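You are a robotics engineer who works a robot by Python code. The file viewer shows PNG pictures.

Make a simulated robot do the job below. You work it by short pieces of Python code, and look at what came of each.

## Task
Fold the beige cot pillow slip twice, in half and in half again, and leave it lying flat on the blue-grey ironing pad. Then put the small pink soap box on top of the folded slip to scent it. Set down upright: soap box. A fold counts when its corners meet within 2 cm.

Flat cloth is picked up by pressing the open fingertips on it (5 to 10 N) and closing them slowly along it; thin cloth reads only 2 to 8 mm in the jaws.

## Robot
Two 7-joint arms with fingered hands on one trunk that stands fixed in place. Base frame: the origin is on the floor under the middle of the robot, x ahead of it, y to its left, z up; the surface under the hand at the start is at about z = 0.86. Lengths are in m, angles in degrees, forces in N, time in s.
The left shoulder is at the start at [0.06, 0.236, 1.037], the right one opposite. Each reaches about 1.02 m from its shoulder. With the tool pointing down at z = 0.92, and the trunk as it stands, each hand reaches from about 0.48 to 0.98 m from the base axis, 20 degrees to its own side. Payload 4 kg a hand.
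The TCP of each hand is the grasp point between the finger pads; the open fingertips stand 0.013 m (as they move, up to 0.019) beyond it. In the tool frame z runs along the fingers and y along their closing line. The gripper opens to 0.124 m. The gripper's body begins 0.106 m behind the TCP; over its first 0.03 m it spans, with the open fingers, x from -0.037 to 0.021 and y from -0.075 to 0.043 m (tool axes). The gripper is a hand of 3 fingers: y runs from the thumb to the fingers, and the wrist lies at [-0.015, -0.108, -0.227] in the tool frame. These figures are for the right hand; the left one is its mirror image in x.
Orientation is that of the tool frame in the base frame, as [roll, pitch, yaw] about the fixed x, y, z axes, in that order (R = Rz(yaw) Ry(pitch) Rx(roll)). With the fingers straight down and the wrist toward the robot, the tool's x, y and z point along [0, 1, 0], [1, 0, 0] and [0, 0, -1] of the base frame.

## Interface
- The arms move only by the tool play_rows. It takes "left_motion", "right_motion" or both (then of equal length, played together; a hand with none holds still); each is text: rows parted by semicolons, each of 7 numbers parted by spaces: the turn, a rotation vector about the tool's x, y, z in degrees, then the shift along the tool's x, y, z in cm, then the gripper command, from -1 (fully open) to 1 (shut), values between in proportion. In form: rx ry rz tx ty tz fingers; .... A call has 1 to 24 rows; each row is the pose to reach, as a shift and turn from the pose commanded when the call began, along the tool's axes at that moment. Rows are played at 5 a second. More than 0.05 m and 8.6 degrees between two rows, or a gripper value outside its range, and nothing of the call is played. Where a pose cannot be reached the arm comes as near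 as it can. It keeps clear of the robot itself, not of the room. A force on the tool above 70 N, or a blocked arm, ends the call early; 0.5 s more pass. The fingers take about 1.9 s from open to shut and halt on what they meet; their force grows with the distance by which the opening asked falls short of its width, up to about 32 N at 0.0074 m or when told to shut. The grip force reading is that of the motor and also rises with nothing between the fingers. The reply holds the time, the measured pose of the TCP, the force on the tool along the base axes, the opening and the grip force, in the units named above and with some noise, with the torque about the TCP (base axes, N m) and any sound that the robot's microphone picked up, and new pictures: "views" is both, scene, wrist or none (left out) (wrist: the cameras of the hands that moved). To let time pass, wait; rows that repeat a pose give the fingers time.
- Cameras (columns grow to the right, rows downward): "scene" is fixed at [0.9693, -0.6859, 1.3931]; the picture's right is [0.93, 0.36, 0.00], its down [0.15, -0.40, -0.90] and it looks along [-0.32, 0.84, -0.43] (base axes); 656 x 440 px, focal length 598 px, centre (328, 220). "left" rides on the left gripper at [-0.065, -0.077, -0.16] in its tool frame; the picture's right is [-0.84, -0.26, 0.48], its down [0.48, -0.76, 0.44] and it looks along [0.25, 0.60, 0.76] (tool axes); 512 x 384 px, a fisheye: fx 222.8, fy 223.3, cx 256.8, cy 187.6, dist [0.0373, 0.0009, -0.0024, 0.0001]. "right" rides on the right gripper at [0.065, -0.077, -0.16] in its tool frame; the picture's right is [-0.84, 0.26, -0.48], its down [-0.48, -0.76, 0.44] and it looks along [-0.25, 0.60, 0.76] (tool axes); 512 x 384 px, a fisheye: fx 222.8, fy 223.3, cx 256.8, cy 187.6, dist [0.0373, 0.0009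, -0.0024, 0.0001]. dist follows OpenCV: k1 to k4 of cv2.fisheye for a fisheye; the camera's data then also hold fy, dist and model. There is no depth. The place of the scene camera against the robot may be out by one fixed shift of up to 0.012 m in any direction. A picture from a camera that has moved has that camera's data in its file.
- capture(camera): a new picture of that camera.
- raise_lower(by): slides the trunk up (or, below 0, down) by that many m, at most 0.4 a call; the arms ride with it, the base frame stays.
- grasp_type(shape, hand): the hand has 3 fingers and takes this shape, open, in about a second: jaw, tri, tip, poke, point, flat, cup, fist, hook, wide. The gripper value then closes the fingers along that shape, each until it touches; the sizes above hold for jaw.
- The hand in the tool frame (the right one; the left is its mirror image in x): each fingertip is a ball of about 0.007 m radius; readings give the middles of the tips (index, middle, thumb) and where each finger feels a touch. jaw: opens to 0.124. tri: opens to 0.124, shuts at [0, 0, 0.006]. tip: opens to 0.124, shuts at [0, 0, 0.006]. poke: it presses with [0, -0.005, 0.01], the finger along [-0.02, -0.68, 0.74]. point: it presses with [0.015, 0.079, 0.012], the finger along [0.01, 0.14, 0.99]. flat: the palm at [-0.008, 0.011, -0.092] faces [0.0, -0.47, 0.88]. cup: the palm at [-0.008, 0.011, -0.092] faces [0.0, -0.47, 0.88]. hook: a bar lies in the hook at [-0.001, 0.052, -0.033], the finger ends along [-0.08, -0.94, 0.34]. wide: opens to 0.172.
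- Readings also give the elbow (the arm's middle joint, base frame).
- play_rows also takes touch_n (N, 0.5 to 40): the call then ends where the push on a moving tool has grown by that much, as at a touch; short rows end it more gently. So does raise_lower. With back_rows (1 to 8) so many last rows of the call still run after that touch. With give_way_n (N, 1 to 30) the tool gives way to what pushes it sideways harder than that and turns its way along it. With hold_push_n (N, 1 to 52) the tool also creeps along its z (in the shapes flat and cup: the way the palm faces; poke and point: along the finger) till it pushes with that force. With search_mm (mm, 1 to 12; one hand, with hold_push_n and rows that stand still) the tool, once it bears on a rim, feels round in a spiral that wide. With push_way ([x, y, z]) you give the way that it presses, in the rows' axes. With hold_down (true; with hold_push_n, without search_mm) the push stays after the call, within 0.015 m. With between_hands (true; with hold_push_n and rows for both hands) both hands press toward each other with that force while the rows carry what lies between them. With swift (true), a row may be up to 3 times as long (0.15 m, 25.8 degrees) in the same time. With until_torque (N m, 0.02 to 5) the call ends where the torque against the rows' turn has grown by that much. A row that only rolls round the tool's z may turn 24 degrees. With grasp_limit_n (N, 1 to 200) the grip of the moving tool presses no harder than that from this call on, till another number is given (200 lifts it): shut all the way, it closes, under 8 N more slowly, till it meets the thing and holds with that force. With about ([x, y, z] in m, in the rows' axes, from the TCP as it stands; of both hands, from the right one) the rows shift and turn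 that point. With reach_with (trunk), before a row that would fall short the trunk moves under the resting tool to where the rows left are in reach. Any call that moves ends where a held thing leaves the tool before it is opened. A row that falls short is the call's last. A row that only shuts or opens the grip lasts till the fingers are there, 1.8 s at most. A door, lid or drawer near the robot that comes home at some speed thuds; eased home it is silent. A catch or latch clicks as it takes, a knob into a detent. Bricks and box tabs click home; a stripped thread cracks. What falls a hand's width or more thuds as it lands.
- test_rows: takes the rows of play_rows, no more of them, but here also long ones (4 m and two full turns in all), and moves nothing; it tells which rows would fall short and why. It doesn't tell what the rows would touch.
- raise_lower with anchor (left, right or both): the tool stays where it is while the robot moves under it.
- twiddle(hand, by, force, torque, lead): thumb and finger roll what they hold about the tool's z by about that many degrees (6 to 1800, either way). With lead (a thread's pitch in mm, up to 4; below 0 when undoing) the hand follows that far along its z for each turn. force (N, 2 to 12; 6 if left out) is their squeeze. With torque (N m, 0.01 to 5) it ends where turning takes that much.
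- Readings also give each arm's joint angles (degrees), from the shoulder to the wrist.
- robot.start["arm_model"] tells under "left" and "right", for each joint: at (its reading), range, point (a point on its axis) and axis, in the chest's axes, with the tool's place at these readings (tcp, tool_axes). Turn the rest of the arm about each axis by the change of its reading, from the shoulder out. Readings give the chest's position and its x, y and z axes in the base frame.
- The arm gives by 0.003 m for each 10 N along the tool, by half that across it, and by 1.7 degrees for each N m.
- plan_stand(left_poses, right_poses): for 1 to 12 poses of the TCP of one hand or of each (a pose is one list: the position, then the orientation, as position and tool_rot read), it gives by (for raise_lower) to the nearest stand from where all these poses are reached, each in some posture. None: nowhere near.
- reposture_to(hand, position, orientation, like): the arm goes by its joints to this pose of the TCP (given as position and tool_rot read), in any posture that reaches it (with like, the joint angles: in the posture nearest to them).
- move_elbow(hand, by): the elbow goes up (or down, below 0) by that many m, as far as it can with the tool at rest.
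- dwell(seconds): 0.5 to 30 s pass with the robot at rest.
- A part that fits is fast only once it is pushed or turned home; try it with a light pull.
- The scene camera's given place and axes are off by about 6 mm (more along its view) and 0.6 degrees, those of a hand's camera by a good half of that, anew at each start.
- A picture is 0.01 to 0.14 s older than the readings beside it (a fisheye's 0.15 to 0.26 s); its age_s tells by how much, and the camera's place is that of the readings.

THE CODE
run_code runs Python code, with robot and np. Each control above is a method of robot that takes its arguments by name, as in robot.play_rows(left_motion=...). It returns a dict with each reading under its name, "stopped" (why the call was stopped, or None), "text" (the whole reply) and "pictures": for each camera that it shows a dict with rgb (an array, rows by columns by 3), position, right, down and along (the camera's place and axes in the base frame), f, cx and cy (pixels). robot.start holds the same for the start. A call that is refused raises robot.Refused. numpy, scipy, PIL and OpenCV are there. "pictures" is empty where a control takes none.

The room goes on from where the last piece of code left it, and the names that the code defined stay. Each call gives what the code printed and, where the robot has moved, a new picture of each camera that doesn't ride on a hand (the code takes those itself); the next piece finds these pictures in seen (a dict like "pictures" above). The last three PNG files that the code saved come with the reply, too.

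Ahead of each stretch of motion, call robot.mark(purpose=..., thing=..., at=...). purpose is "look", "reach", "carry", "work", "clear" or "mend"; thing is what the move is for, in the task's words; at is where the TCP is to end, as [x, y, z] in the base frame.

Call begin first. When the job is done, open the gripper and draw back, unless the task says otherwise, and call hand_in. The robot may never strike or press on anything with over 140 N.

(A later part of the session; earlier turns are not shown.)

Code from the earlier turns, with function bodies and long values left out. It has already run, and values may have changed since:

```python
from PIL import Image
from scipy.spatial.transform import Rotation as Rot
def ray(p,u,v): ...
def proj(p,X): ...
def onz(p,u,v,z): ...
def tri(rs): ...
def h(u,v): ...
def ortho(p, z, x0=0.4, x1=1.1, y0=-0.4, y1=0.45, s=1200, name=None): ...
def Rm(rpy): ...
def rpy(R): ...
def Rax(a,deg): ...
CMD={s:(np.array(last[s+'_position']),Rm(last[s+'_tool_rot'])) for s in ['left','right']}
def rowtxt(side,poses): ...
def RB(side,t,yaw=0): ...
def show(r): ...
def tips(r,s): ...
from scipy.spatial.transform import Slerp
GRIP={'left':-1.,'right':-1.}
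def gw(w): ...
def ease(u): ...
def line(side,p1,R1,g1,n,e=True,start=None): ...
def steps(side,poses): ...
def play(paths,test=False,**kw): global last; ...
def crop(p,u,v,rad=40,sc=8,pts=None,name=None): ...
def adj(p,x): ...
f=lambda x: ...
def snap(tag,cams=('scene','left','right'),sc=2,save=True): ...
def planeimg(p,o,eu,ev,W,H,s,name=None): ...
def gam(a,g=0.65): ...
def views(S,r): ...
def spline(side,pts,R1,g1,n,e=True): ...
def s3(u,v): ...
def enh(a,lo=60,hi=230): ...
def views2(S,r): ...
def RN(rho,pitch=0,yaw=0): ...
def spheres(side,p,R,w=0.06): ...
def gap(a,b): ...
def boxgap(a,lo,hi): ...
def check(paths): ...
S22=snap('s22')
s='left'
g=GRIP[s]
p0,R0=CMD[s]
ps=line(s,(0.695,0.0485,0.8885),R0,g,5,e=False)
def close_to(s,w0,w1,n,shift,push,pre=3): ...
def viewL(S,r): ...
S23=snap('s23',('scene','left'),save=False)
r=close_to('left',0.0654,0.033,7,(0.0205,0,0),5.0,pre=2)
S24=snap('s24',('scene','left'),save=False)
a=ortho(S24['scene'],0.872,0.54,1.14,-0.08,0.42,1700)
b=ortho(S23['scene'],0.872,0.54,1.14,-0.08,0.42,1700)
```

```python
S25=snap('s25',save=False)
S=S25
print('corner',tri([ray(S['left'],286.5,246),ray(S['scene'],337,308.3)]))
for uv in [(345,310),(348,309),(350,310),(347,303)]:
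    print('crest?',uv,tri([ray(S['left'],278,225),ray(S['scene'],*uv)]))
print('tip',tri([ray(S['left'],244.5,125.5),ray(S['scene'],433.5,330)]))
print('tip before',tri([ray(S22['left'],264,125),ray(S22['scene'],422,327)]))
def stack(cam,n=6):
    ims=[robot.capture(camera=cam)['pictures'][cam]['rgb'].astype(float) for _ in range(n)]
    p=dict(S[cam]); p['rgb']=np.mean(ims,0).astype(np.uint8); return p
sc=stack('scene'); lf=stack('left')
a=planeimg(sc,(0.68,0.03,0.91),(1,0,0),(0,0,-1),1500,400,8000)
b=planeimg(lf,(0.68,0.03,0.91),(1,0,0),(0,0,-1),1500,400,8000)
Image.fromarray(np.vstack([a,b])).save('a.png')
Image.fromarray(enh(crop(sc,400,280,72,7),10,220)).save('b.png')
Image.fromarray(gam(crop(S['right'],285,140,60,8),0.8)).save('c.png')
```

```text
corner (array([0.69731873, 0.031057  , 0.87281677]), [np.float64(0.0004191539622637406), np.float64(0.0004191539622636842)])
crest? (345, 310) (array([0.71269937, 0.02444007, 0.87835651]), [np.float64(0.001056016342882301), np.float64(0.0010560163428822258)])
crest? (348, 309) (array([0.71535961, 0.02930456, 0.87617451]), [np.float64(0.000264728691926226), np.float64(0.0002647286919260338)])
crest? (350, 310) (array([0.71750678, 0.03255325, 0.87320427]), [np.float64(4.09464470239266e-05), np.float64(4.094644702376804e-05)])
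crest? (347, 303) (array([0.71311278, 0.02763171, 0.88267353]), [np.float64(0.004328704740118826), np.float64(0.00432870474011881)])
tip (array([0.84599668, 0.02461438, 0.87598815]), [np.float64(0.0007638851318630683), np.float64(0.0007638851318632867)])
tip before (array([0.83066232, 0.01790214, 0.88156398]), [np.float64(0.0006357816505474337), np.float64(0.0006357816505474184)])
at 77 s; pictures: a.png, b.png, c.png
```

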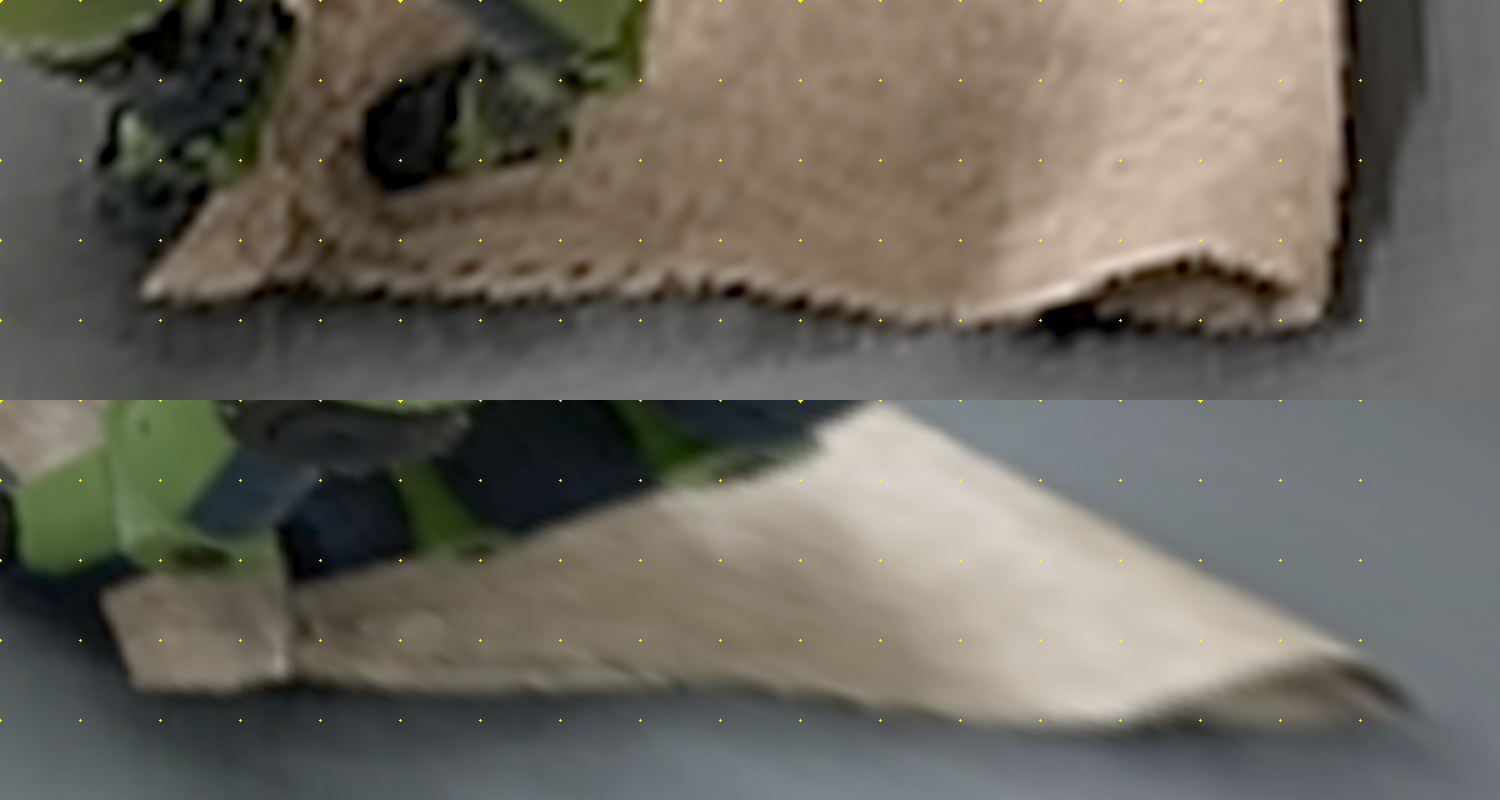

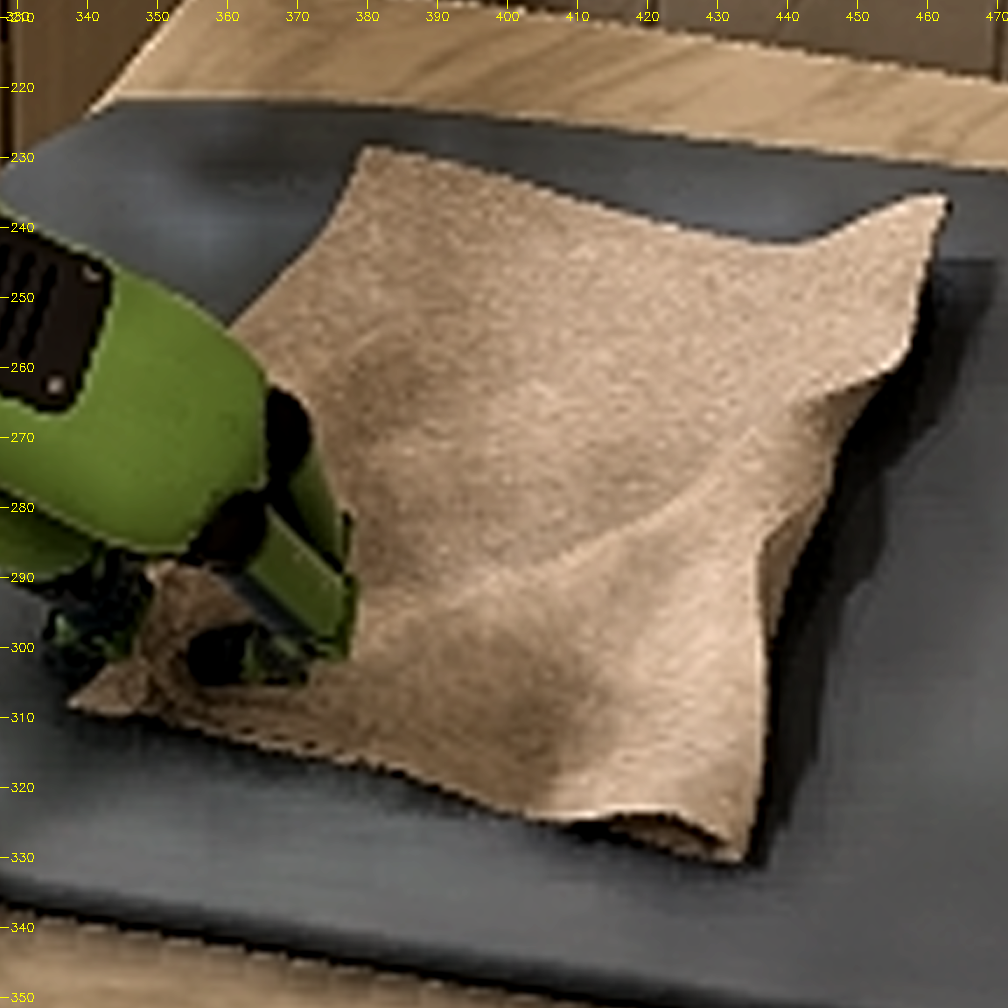

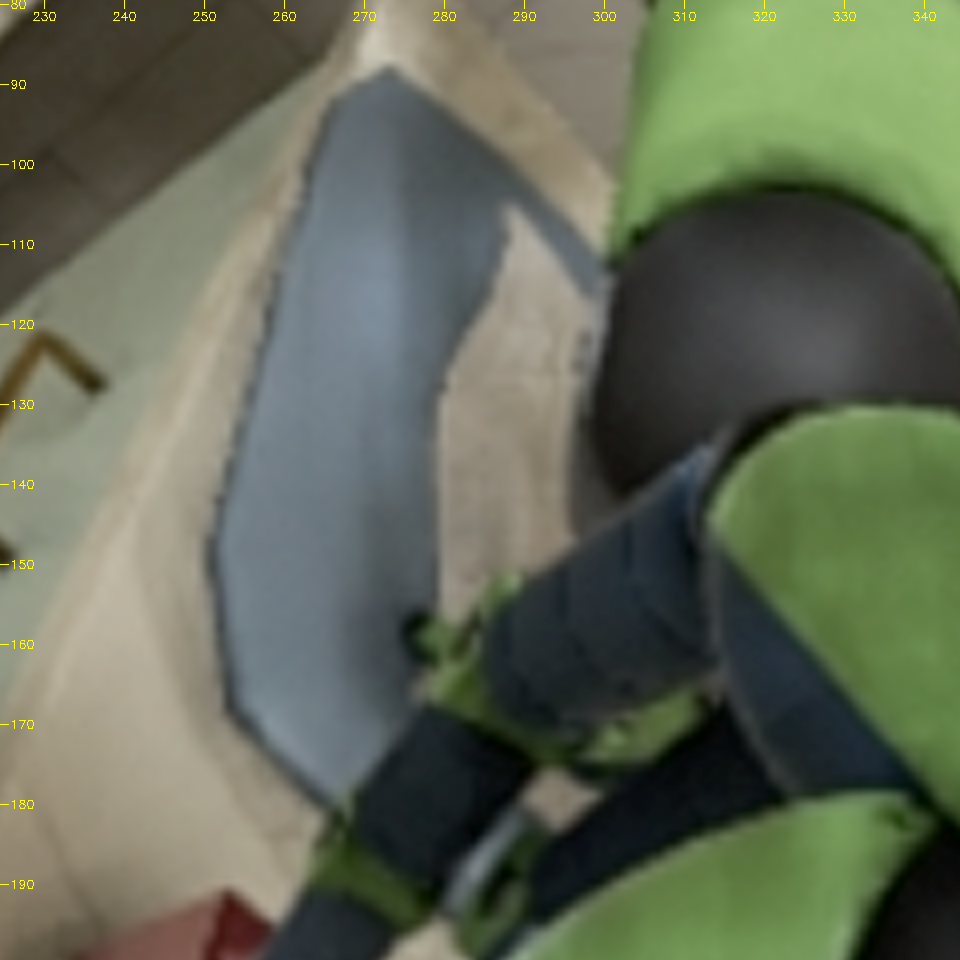

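```python
robot.mark(purpose='mend',thing='blue-grey ironing pad: slide it back to its place',at=[0.681,0.0465,0.884])
s='left'; p0,R0=CMD[s]
ps=line(s,p0+[-0.036,0,0],R0,GRIP[s],9)
r=play({s:ps}); print(r['text']); print(tips(r,s).round(4))
S26=snap('s26',('scene','left'),save=False); viewL(S26,r)
a=ortho(S26['scene'],0.872,0.54,1.14,-0.08,0.42,1700); b=ortho(S23['scene'],0.872,0.54,1.14,-0.08,0.42,1700)
Image.fromarray(gam(np.hstack([b,a]),0.8)).save('b.png')
```

```text
time_s: 78.8
left_position: [0.6803, 0.0483, 0.8851]
left_tool_rot: [178.6, -35.2, 90.7]
left_contact_force: [2.7, 1.2, 6.3]
left_torque: [0.07, -0.02, -0.03]
left_width: 0.0196
left_grasp_force: 0.3
left_shape: tip
left_fingertips: [[0.0, 0.0157, 0.0045], [0.0103, -0.0055, -0.0621], [0.0, -0.0183, 0.0086]]
left_touch: [-, -, [-0.0028, -0.018, 0.0129]]
left_joint angles: [-7.2, 58.6, 34.6, 91.5, 76.9, -83.0, -108.4]
left_elbow: [0.4107, 0.2315, 1.2282]
right_position: [0.5512, -0.2806, 1.0561]
right_tool_rot: [179.8, 15.3, 179.7]
right_contact_force: [0.1, 0.2, 0.5]
right_torque: [-0.01, 0.01, 0.03]
right_width: 0.0647
right_grasp_force: 0.1
right_shape: tip
right_fingertips: [[-0.0001, 0.0386, 0.0045], [-0.0082, -0.0089, -0.0573], [0.0009, -0.0404, 0.0069]]
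right_joint angles: [-32.4, 9.8, -44.9, 105.8, -149.3, -61.5, 57.7]
right_elbow: [0.1559, -0.3412, 1.4091]
left joints allow a turn about the tool's z of: [50.0, -100.0]
trunk travel left (down, up): [-0.401, 0.189]
chest position: [0.0029, -0.001, 1.0379]
chest axes: [[1.0, 0.0, -0.0021], [0.0, 1.0, 0.0007], [0.0021, -0.0007, 1.0]]
[[0.6961 0.0509 0.8817]
 [0.6736 0.0209 0.9417]
 [0.6622 0.0533 0.8777]]
at 79 s; pictures: scene, a.png, b.png
```

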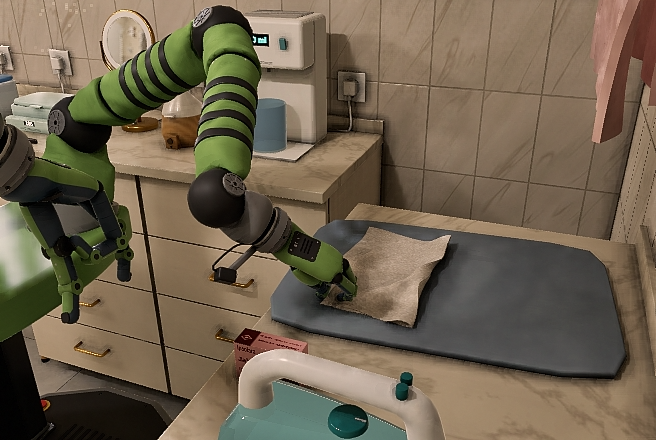

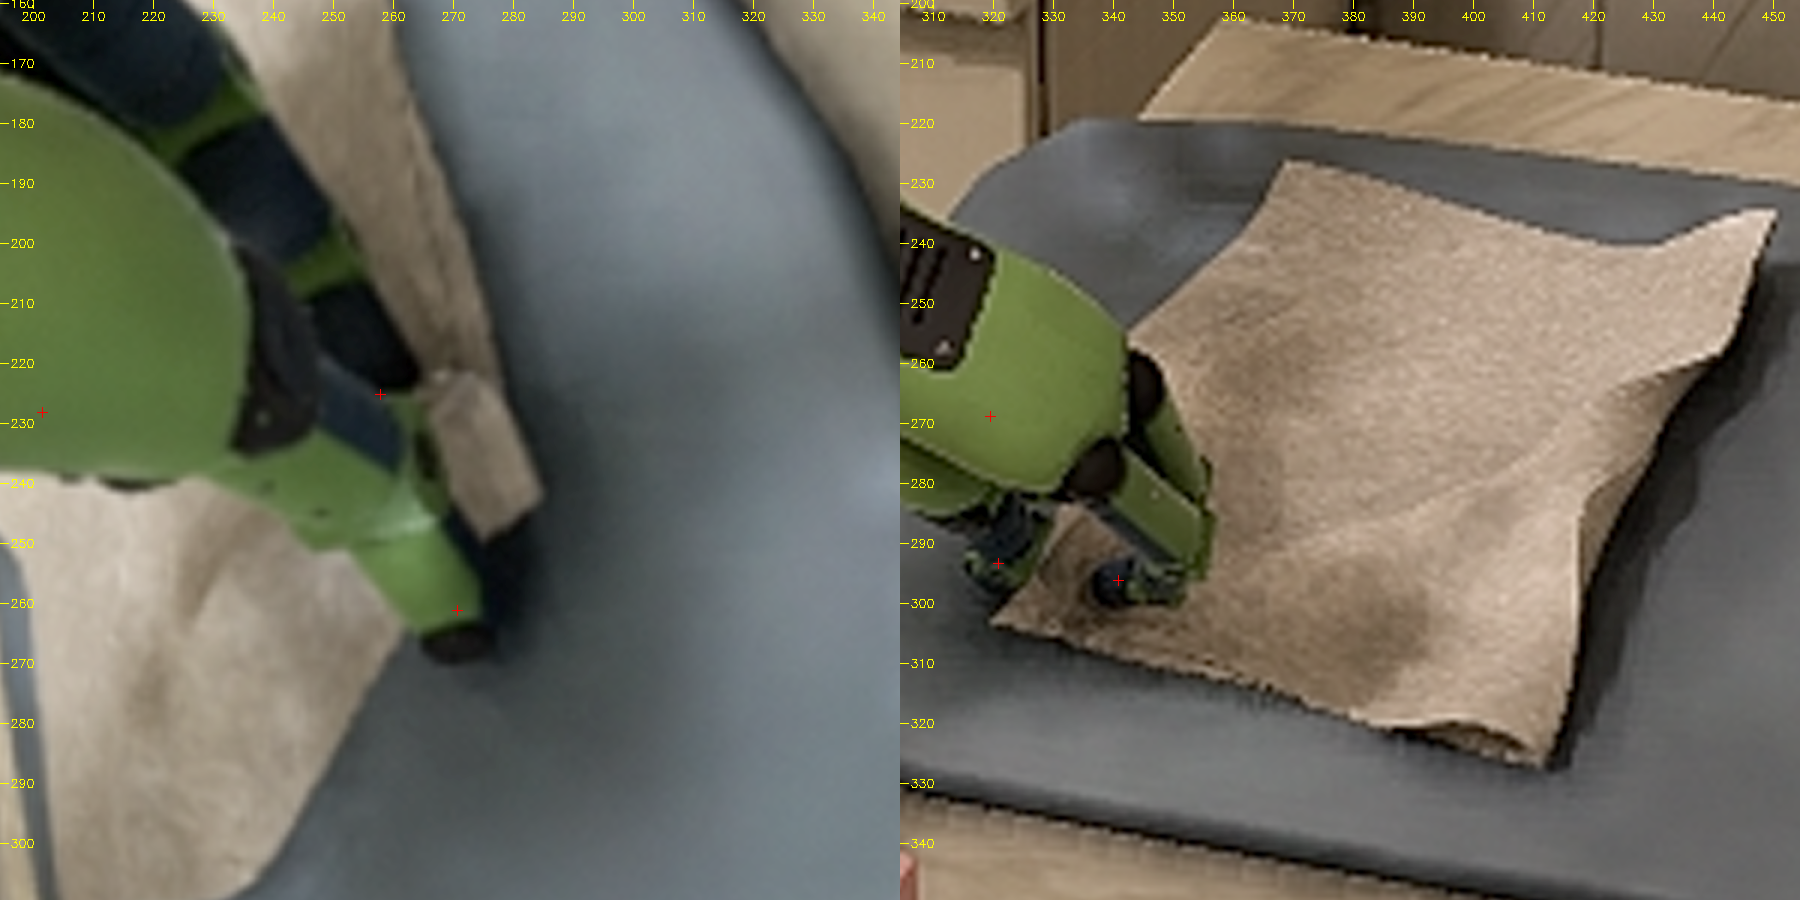

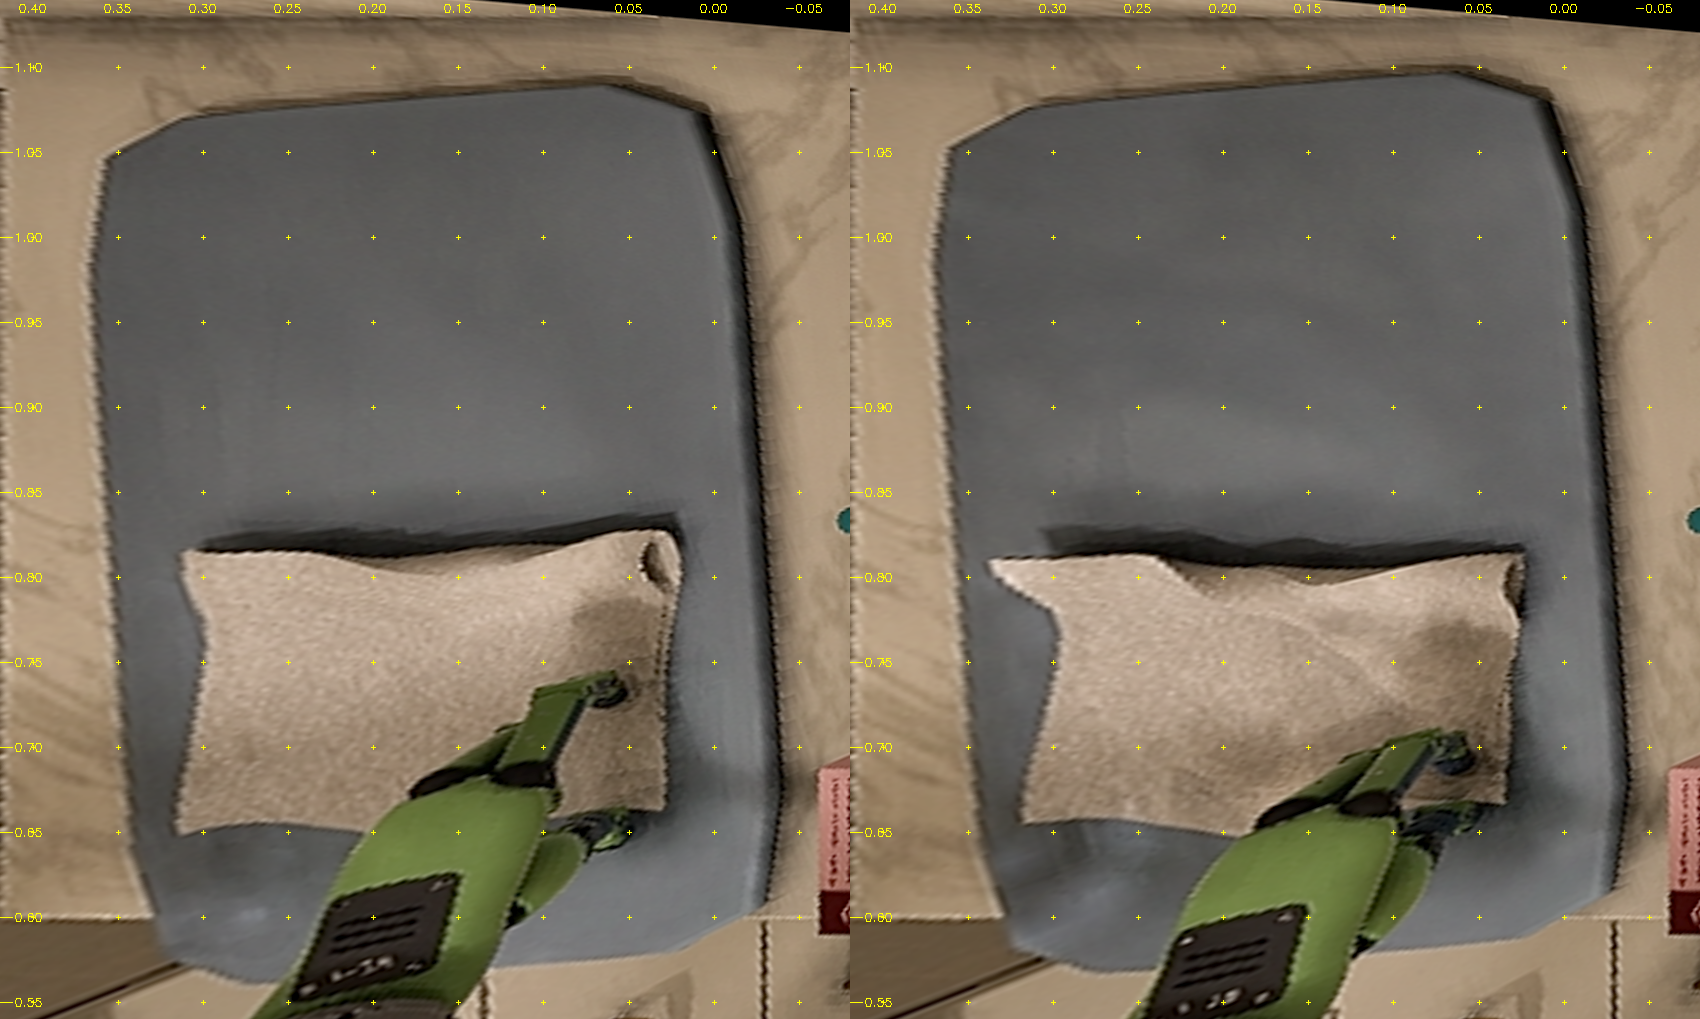

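```python
robot.mark(purpose='mend',thing='beige cot pillow slip: push the upper layer back to undo the pleat',at=[0.704,0.048,0.885])
s='left'; p0,R0=CMD[s]; R1=RN(-35,-0.5); n=10; w0=0.022
sl=Slerp([0,1],Rot.from_matrix([R0,R1]))
ps=[(p0+[0,0,0.001],R0,gw(w0))]
for k in range(1,n+1):
    u=k/n; ps.append((p0+[0.024*u,0,0.001],sl(min(1,2*u)).as_matrix(),gw(w0+(0.067-w0)*u)))
r=play({s:ps},hold_push_n=2.5); CMD[s]=(CMD[s][0],R1); print(r['text']); print(tips(r,s).round(4))
S27=snap('s27',('scene','left'),save=False); viewL(S27,r)
a=ortho(S27['scene'],0.874,0.62,0.86,-0.02,0.36,2600); b=ortho(S27['left'],0.874,0.62,0.86,-0.02,0.36,2600)
Image.fromarray(gam(np.vstack([a,b]),0.8)).save('b.png')
```

```text
time_s: 81.6
left_position: [0.7033, 0.0478, 0.8852]
left_tool_rot: [-179.7, -35.0, 89.7]
left_contact_force: [-1.0, 0.0, 3.5]
left_torque: [0.01, -0.1, -0.01]
left_width: 0.066
left_grasp_force: 0.1
left_shape: tip
left_fingertips: [[0.0004, 0.0399, 0.0051], [0.0082, -0.0081, -0.0585], [0.0001, -0.042, 0.0058]]
left_joint angles: [-7.4, 60.4, 34.3, 86.1, 77.7, -81.6, -112.7]
left_elbow: [0.4138, 0.2278, 1.2177]
right_position: [0.5512, -0.2806, 1.0562]
right_tool_rot: [179.8, 15.3, 179.7]
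right_contact_force: [-0.2, -0.3, -0.7]
right_torque: [-0.01, 0.01, 0.0]
right_width: 0.0647
right_grasp_force: 0.0
right_shape: tip
right_fingertips: [[-0.0001, 0.0386, 0.0045], [-0.0082, -0.0089, -0.0573], [0.0009, -0.0404, 0.0069]]
right_joint angles: [-32.4, 9.8, -44.9, 105.8, -149.3, -61.5, 57.7]
right_elbow: [0.1559, -0.3412, 1.4091]
left joints allow a turn about the tool's z of: [50.0, -90.0]
trunk travel left (down, up): [-0.401, 0.189]
chest position: [0.0029, -0.001, 1.0379]
chest axes: [[1.0, 0.0, -0.002], [0.0, 1.0, 0.0008], [0.002, -0.0008, 1.0]]
[[0.7432 0.051  0.8811]
 [0.6954 0.021  0.9379]
 [0.6613 0.0513 0.8807]]
at 82 s; pictures: scene, a.png, b.png
```

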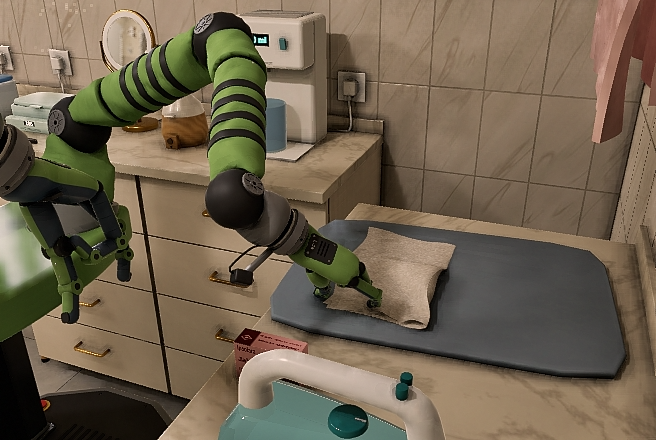

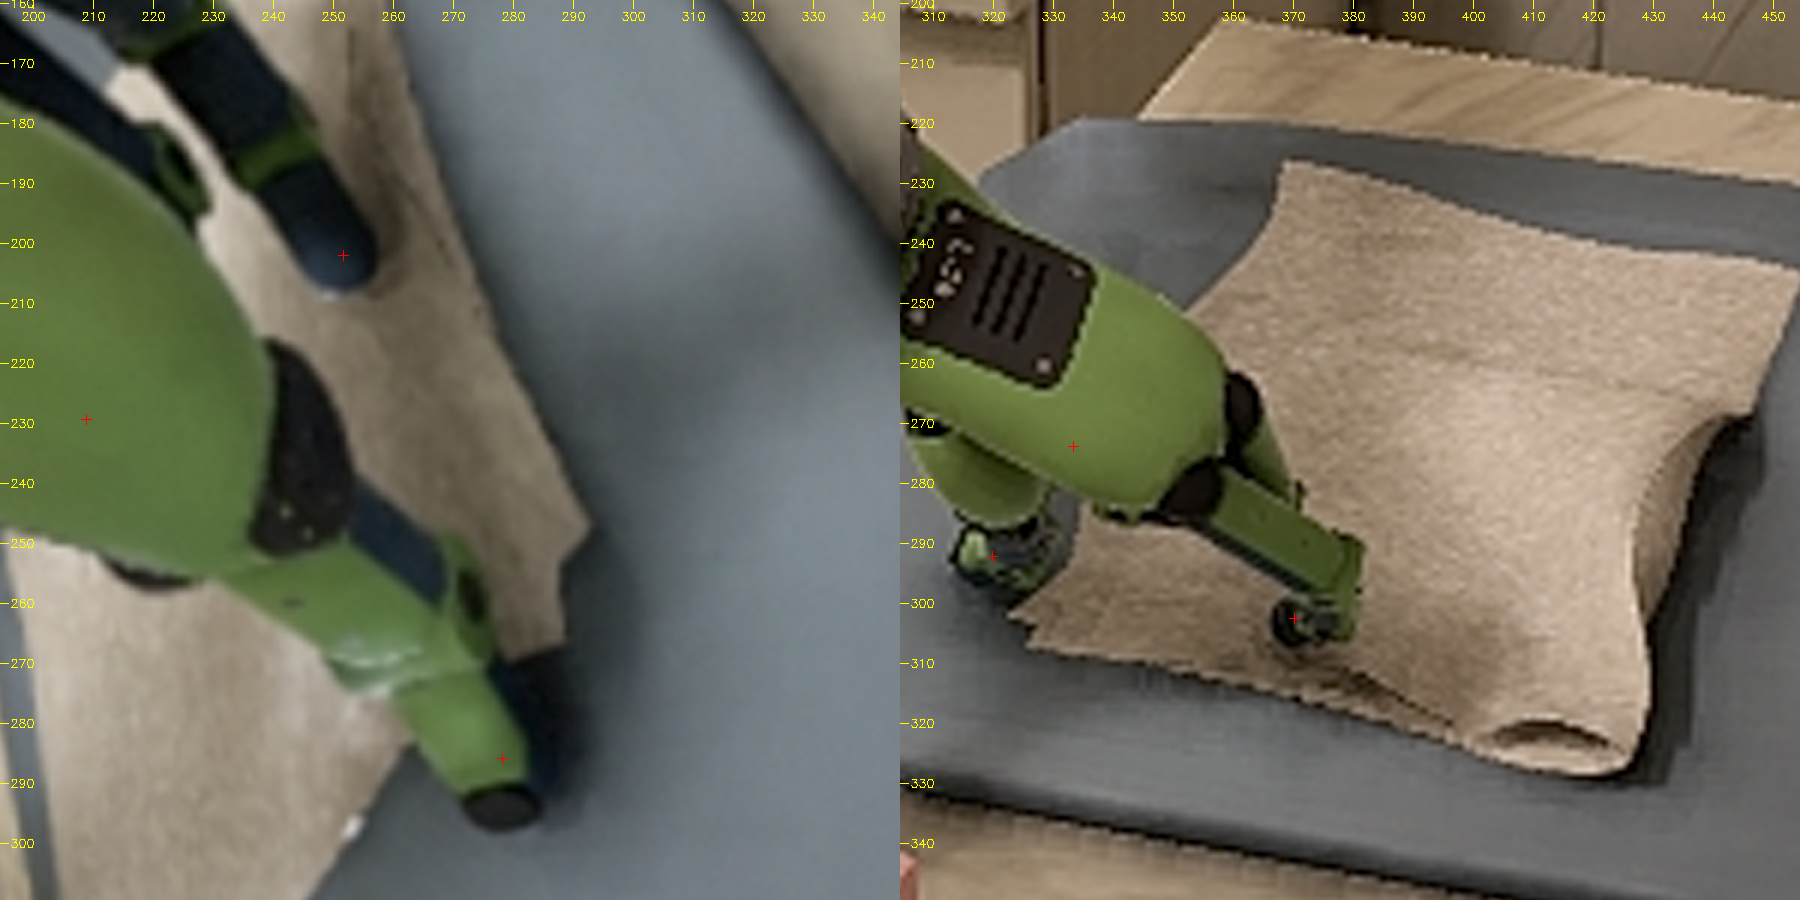

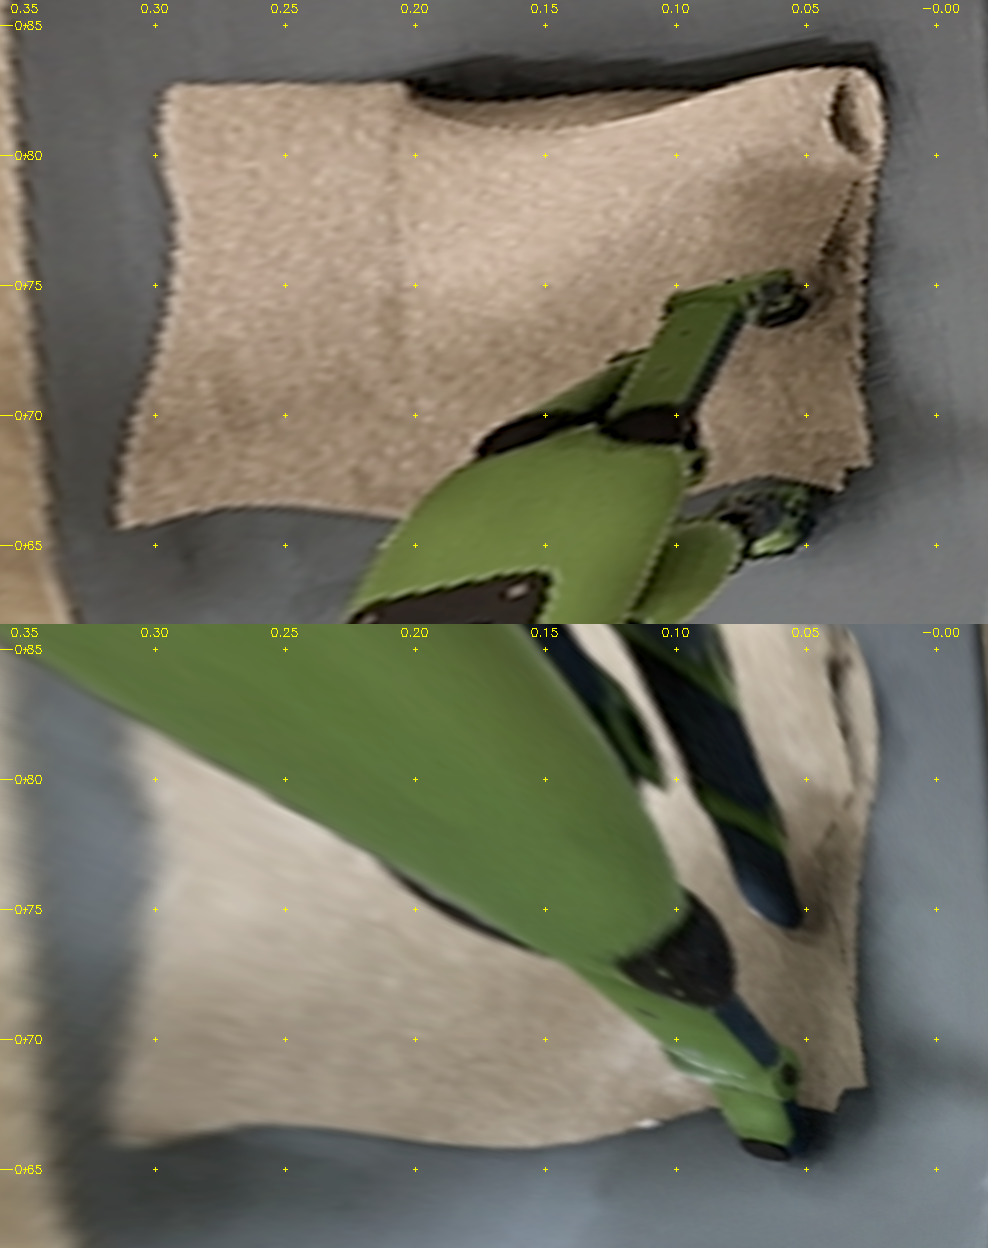

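```python
robot.mark(purpose='work',thing='beige cot pillow slip: pinch up both layers at the corner',at=[0.731,0.051,0.885])
s='left'; p0,R0=CMD[s]
def fing(w):
    # index and thumb tip (tool frame) for a free opening w
    return np.array([0,np.interp(w,[0,0.033,0.0416,0.066],[0.0065,0.023,0.0274,0.040]),np.interp(w,[0,0.033,0.066],[0.0044,0.0049,0.0051])])
def pit(w): return np.interp(w,[0.0,0.02,0.033,0.048,0.066],[-1.5,-1.1,0.1,0.7,1.25])
I0=p0+R0@fing(0.066)
I1=I0+[-0.005,0.003,0]
ps=[]
for k in range(1,4):
    u=k/3; R=RN(-35,-0.5+(pit(0.066)+0.5)*u); ps.append((I0+(I1-I0)*u-R@fing(0.066),R,gw(0.067)))
for w in np.linspace(0.066,0.038,8)[1:]:
    R=RN(-35,pit(w)); ps.append((I1-R@fing(w),R,gw(w)))
r=play({s:ps},hold_push_n=2.8); CMD[s]=(CMD[s][0],Rm(r['left_tool_rot'])); print(r['text']); print(tips(r,s).round(4))
S28=snap('s28',('scene','left'),save=False); viewL(S28,r)
a=planeimg(S28['scene'],(0.65,0.03,0.91),(1,0,0),(0,0,-1),1600,400,8000)
b=planeimg(S28['left'],(0.65,0.03,0.91),(1,0,0),(0,0,-1),1600,400,8000)
Image.fromarray(np.vstack([a,b])).save('b.png')
```

```text
time_s: 83.7
left_position: [0.7035, 0.0494, 0.8849]
left_tool_rot: [179.3, -35.1, 90.4]
left_contact_force: [0.8, -0.5, 1.7]
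left_torque: [-0.01, 0.02, -0.04]
left_width: 0.0498
left_grasp_force: 0.1
left_shape: tip
left_fingertips: [[-0.0001, 0.0309, 0.0053], [0.0091, -0.0071, -0.0604], [0.0011, -0.0337, 0.0073]]
left_touch: [-, -, [-0.0044, -0.0341, 0.0116]]
left_joint angles: [-7.5, 60.0, 33.9, 86.9, 77.3, -81.6, -111.6]
left_elbow: [0.4139, 0.2292, 1.2242]
right_position: [0.5515, -0.2806, 1.056]
right_tool_rot: [180.0, 15.3, 179.7]
right_contact_force: [0.4, -0.3, -0.2]
right_torque: [-0.01, -0.01, 0.02]
right_width: 0.0647
right_grasp_force: 0.1
right_shape: tip
right_fingertips: [[-0.0001, 0.0386, 0.0045], [-0.0082, -0.0089, -0.0573], [0.0009, -0.0404, 0.0069]]
right_joint angles: [-32.4, 9.8, -44.9, 105.8, -149.3, -61.6, 57.8]
right_elbow: [0.1559, -0.3412, 1.4091]
left joints allow a turn about the tool's z of: [50.0, -90.0]
trunk travel left (down, up): [-0.401, 0.189]
chest position: [0.0028, -0.0005, 1.0373]
chest axes: [[1.0, 0.0, -0.0023], [0.0, 1.0, 0.0007], [0.0023, -0.0007, 1.0]]
stopped in row 7 (left hand): the held thing left the tool; the commanded pose is now the measured one
[[0.7344 0.0524 0.8808]
 [0.6959 0.0221 0.9395]
 [0.6699 0.0545 0.8792]]
at 84 s; pictures: scene, a.png, b.png
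```

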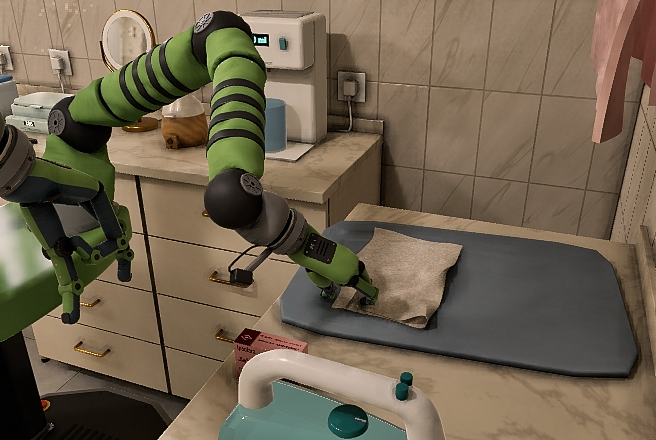

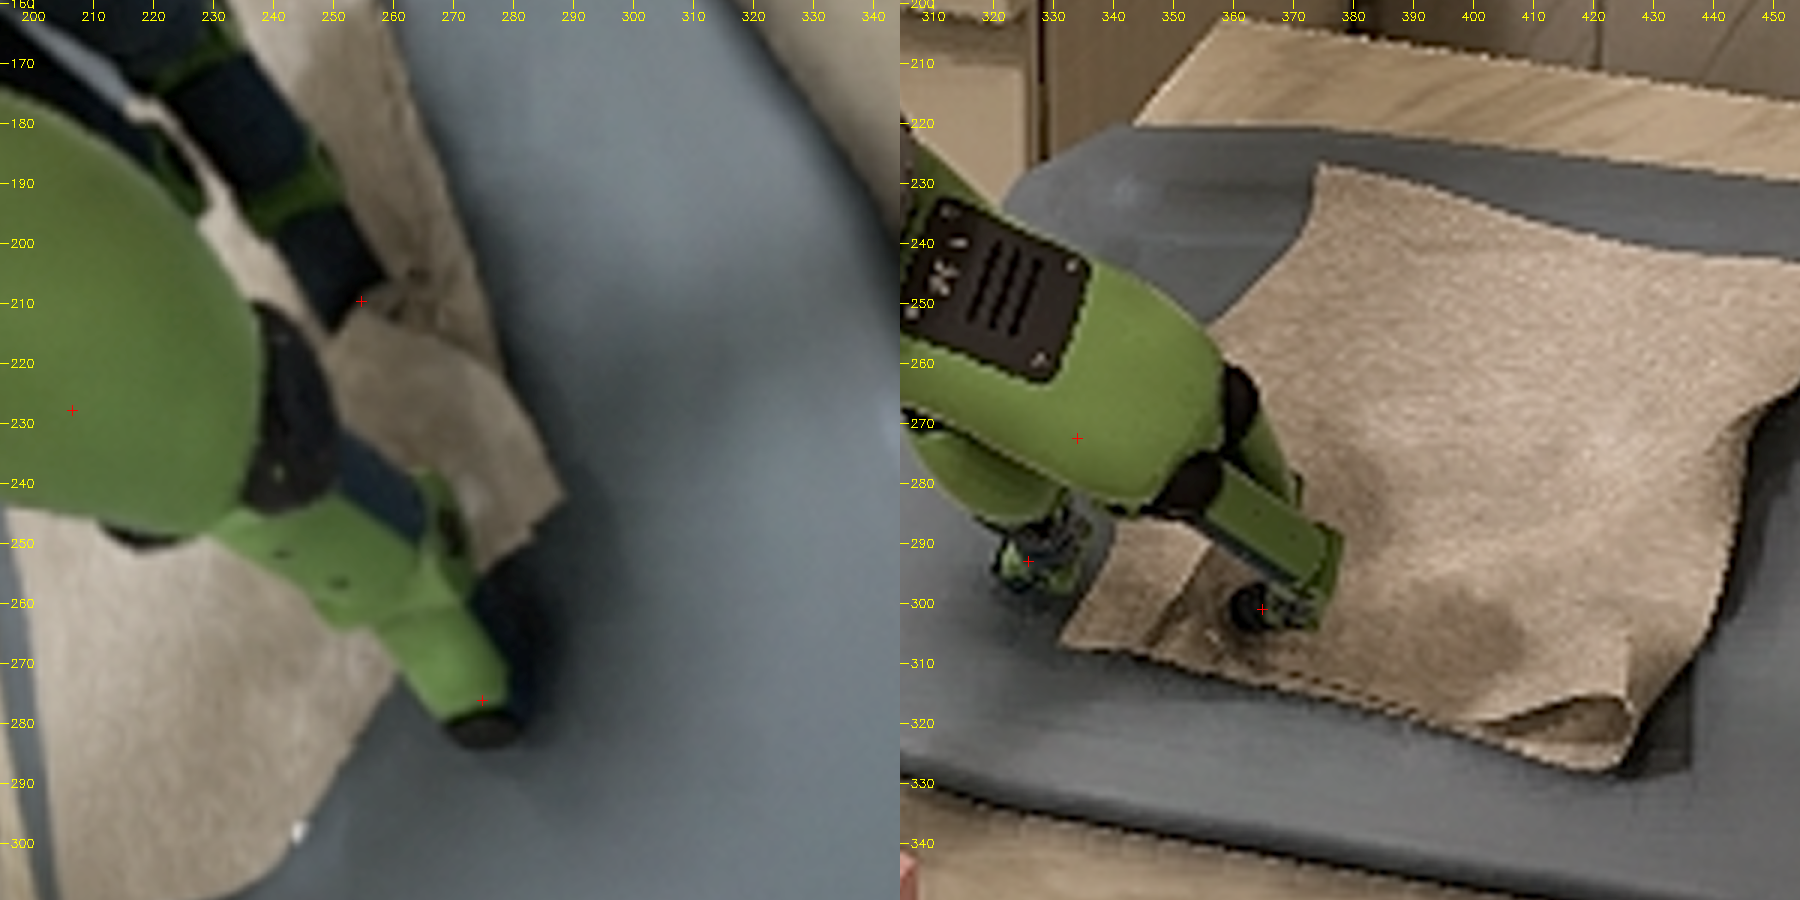

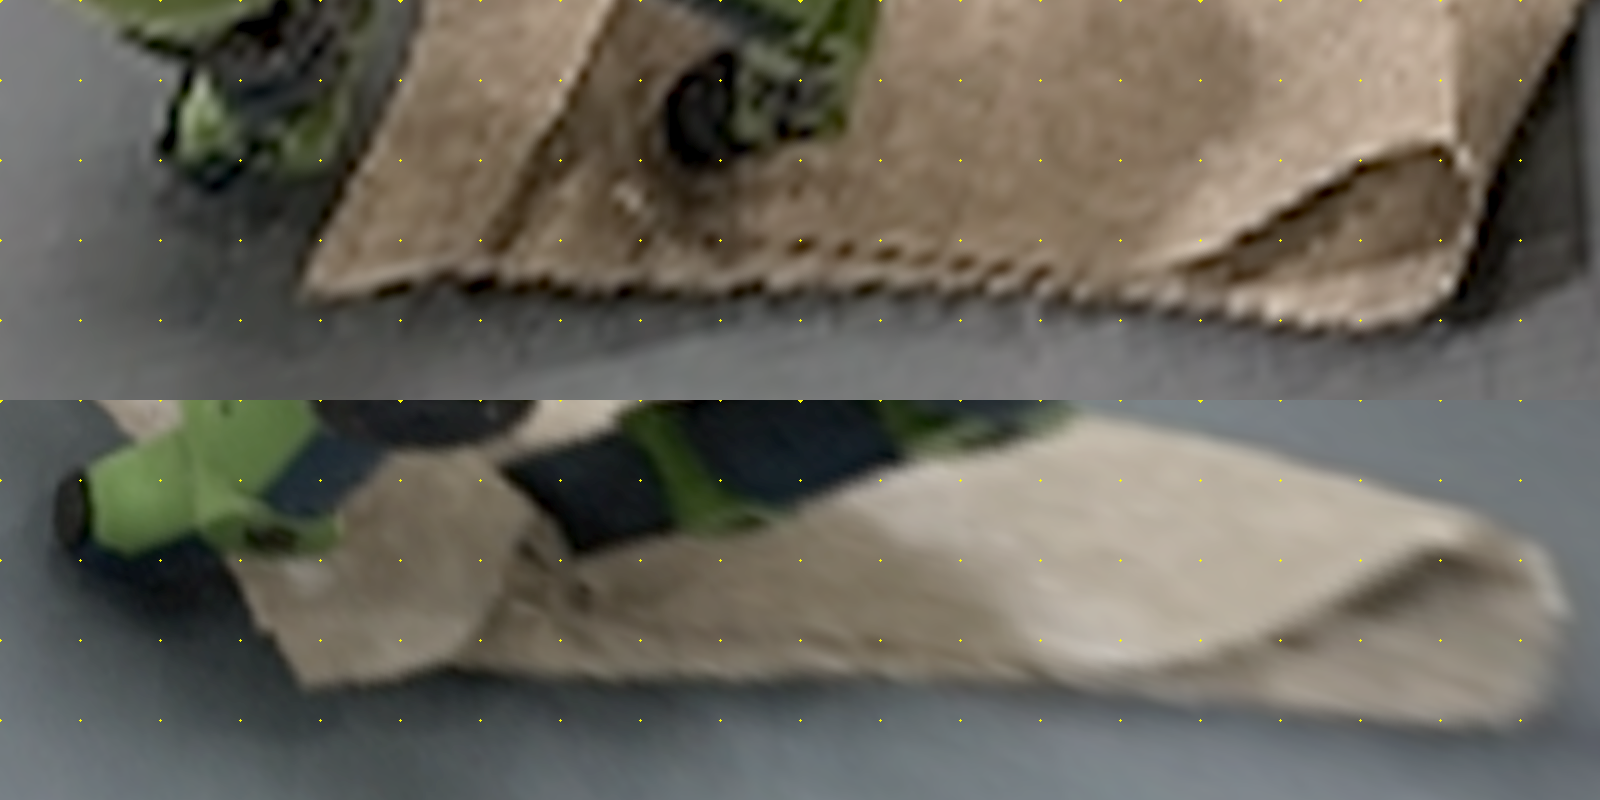

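```python
S29=snap('s29',save=False)
a=ortho(S29['scene'],0.872,0.54,1.14,-0.08,0.42,1500); b=ortho(S23['scene'],0.872,0.54,1.14,-0.08,0.42,1500)
Image.fromarray(np.hstack([a,b])).save('o.png')
TP=tips(r,'left')
Image.fromarray(gam(crop(S29['scene'],385,272,72,7,TP),0.8)).save('b.png')
a=gam(crop(S29['left'],275,215,110,4,TP),0.8);b=gam(crop(S29['right'],240,220,110,4,TP),0.8)
Image.fromarray(np.hstack([a,b])).save('c.png')
```

```text
at 84 s; pictures: o.png, b.png, c.png
```

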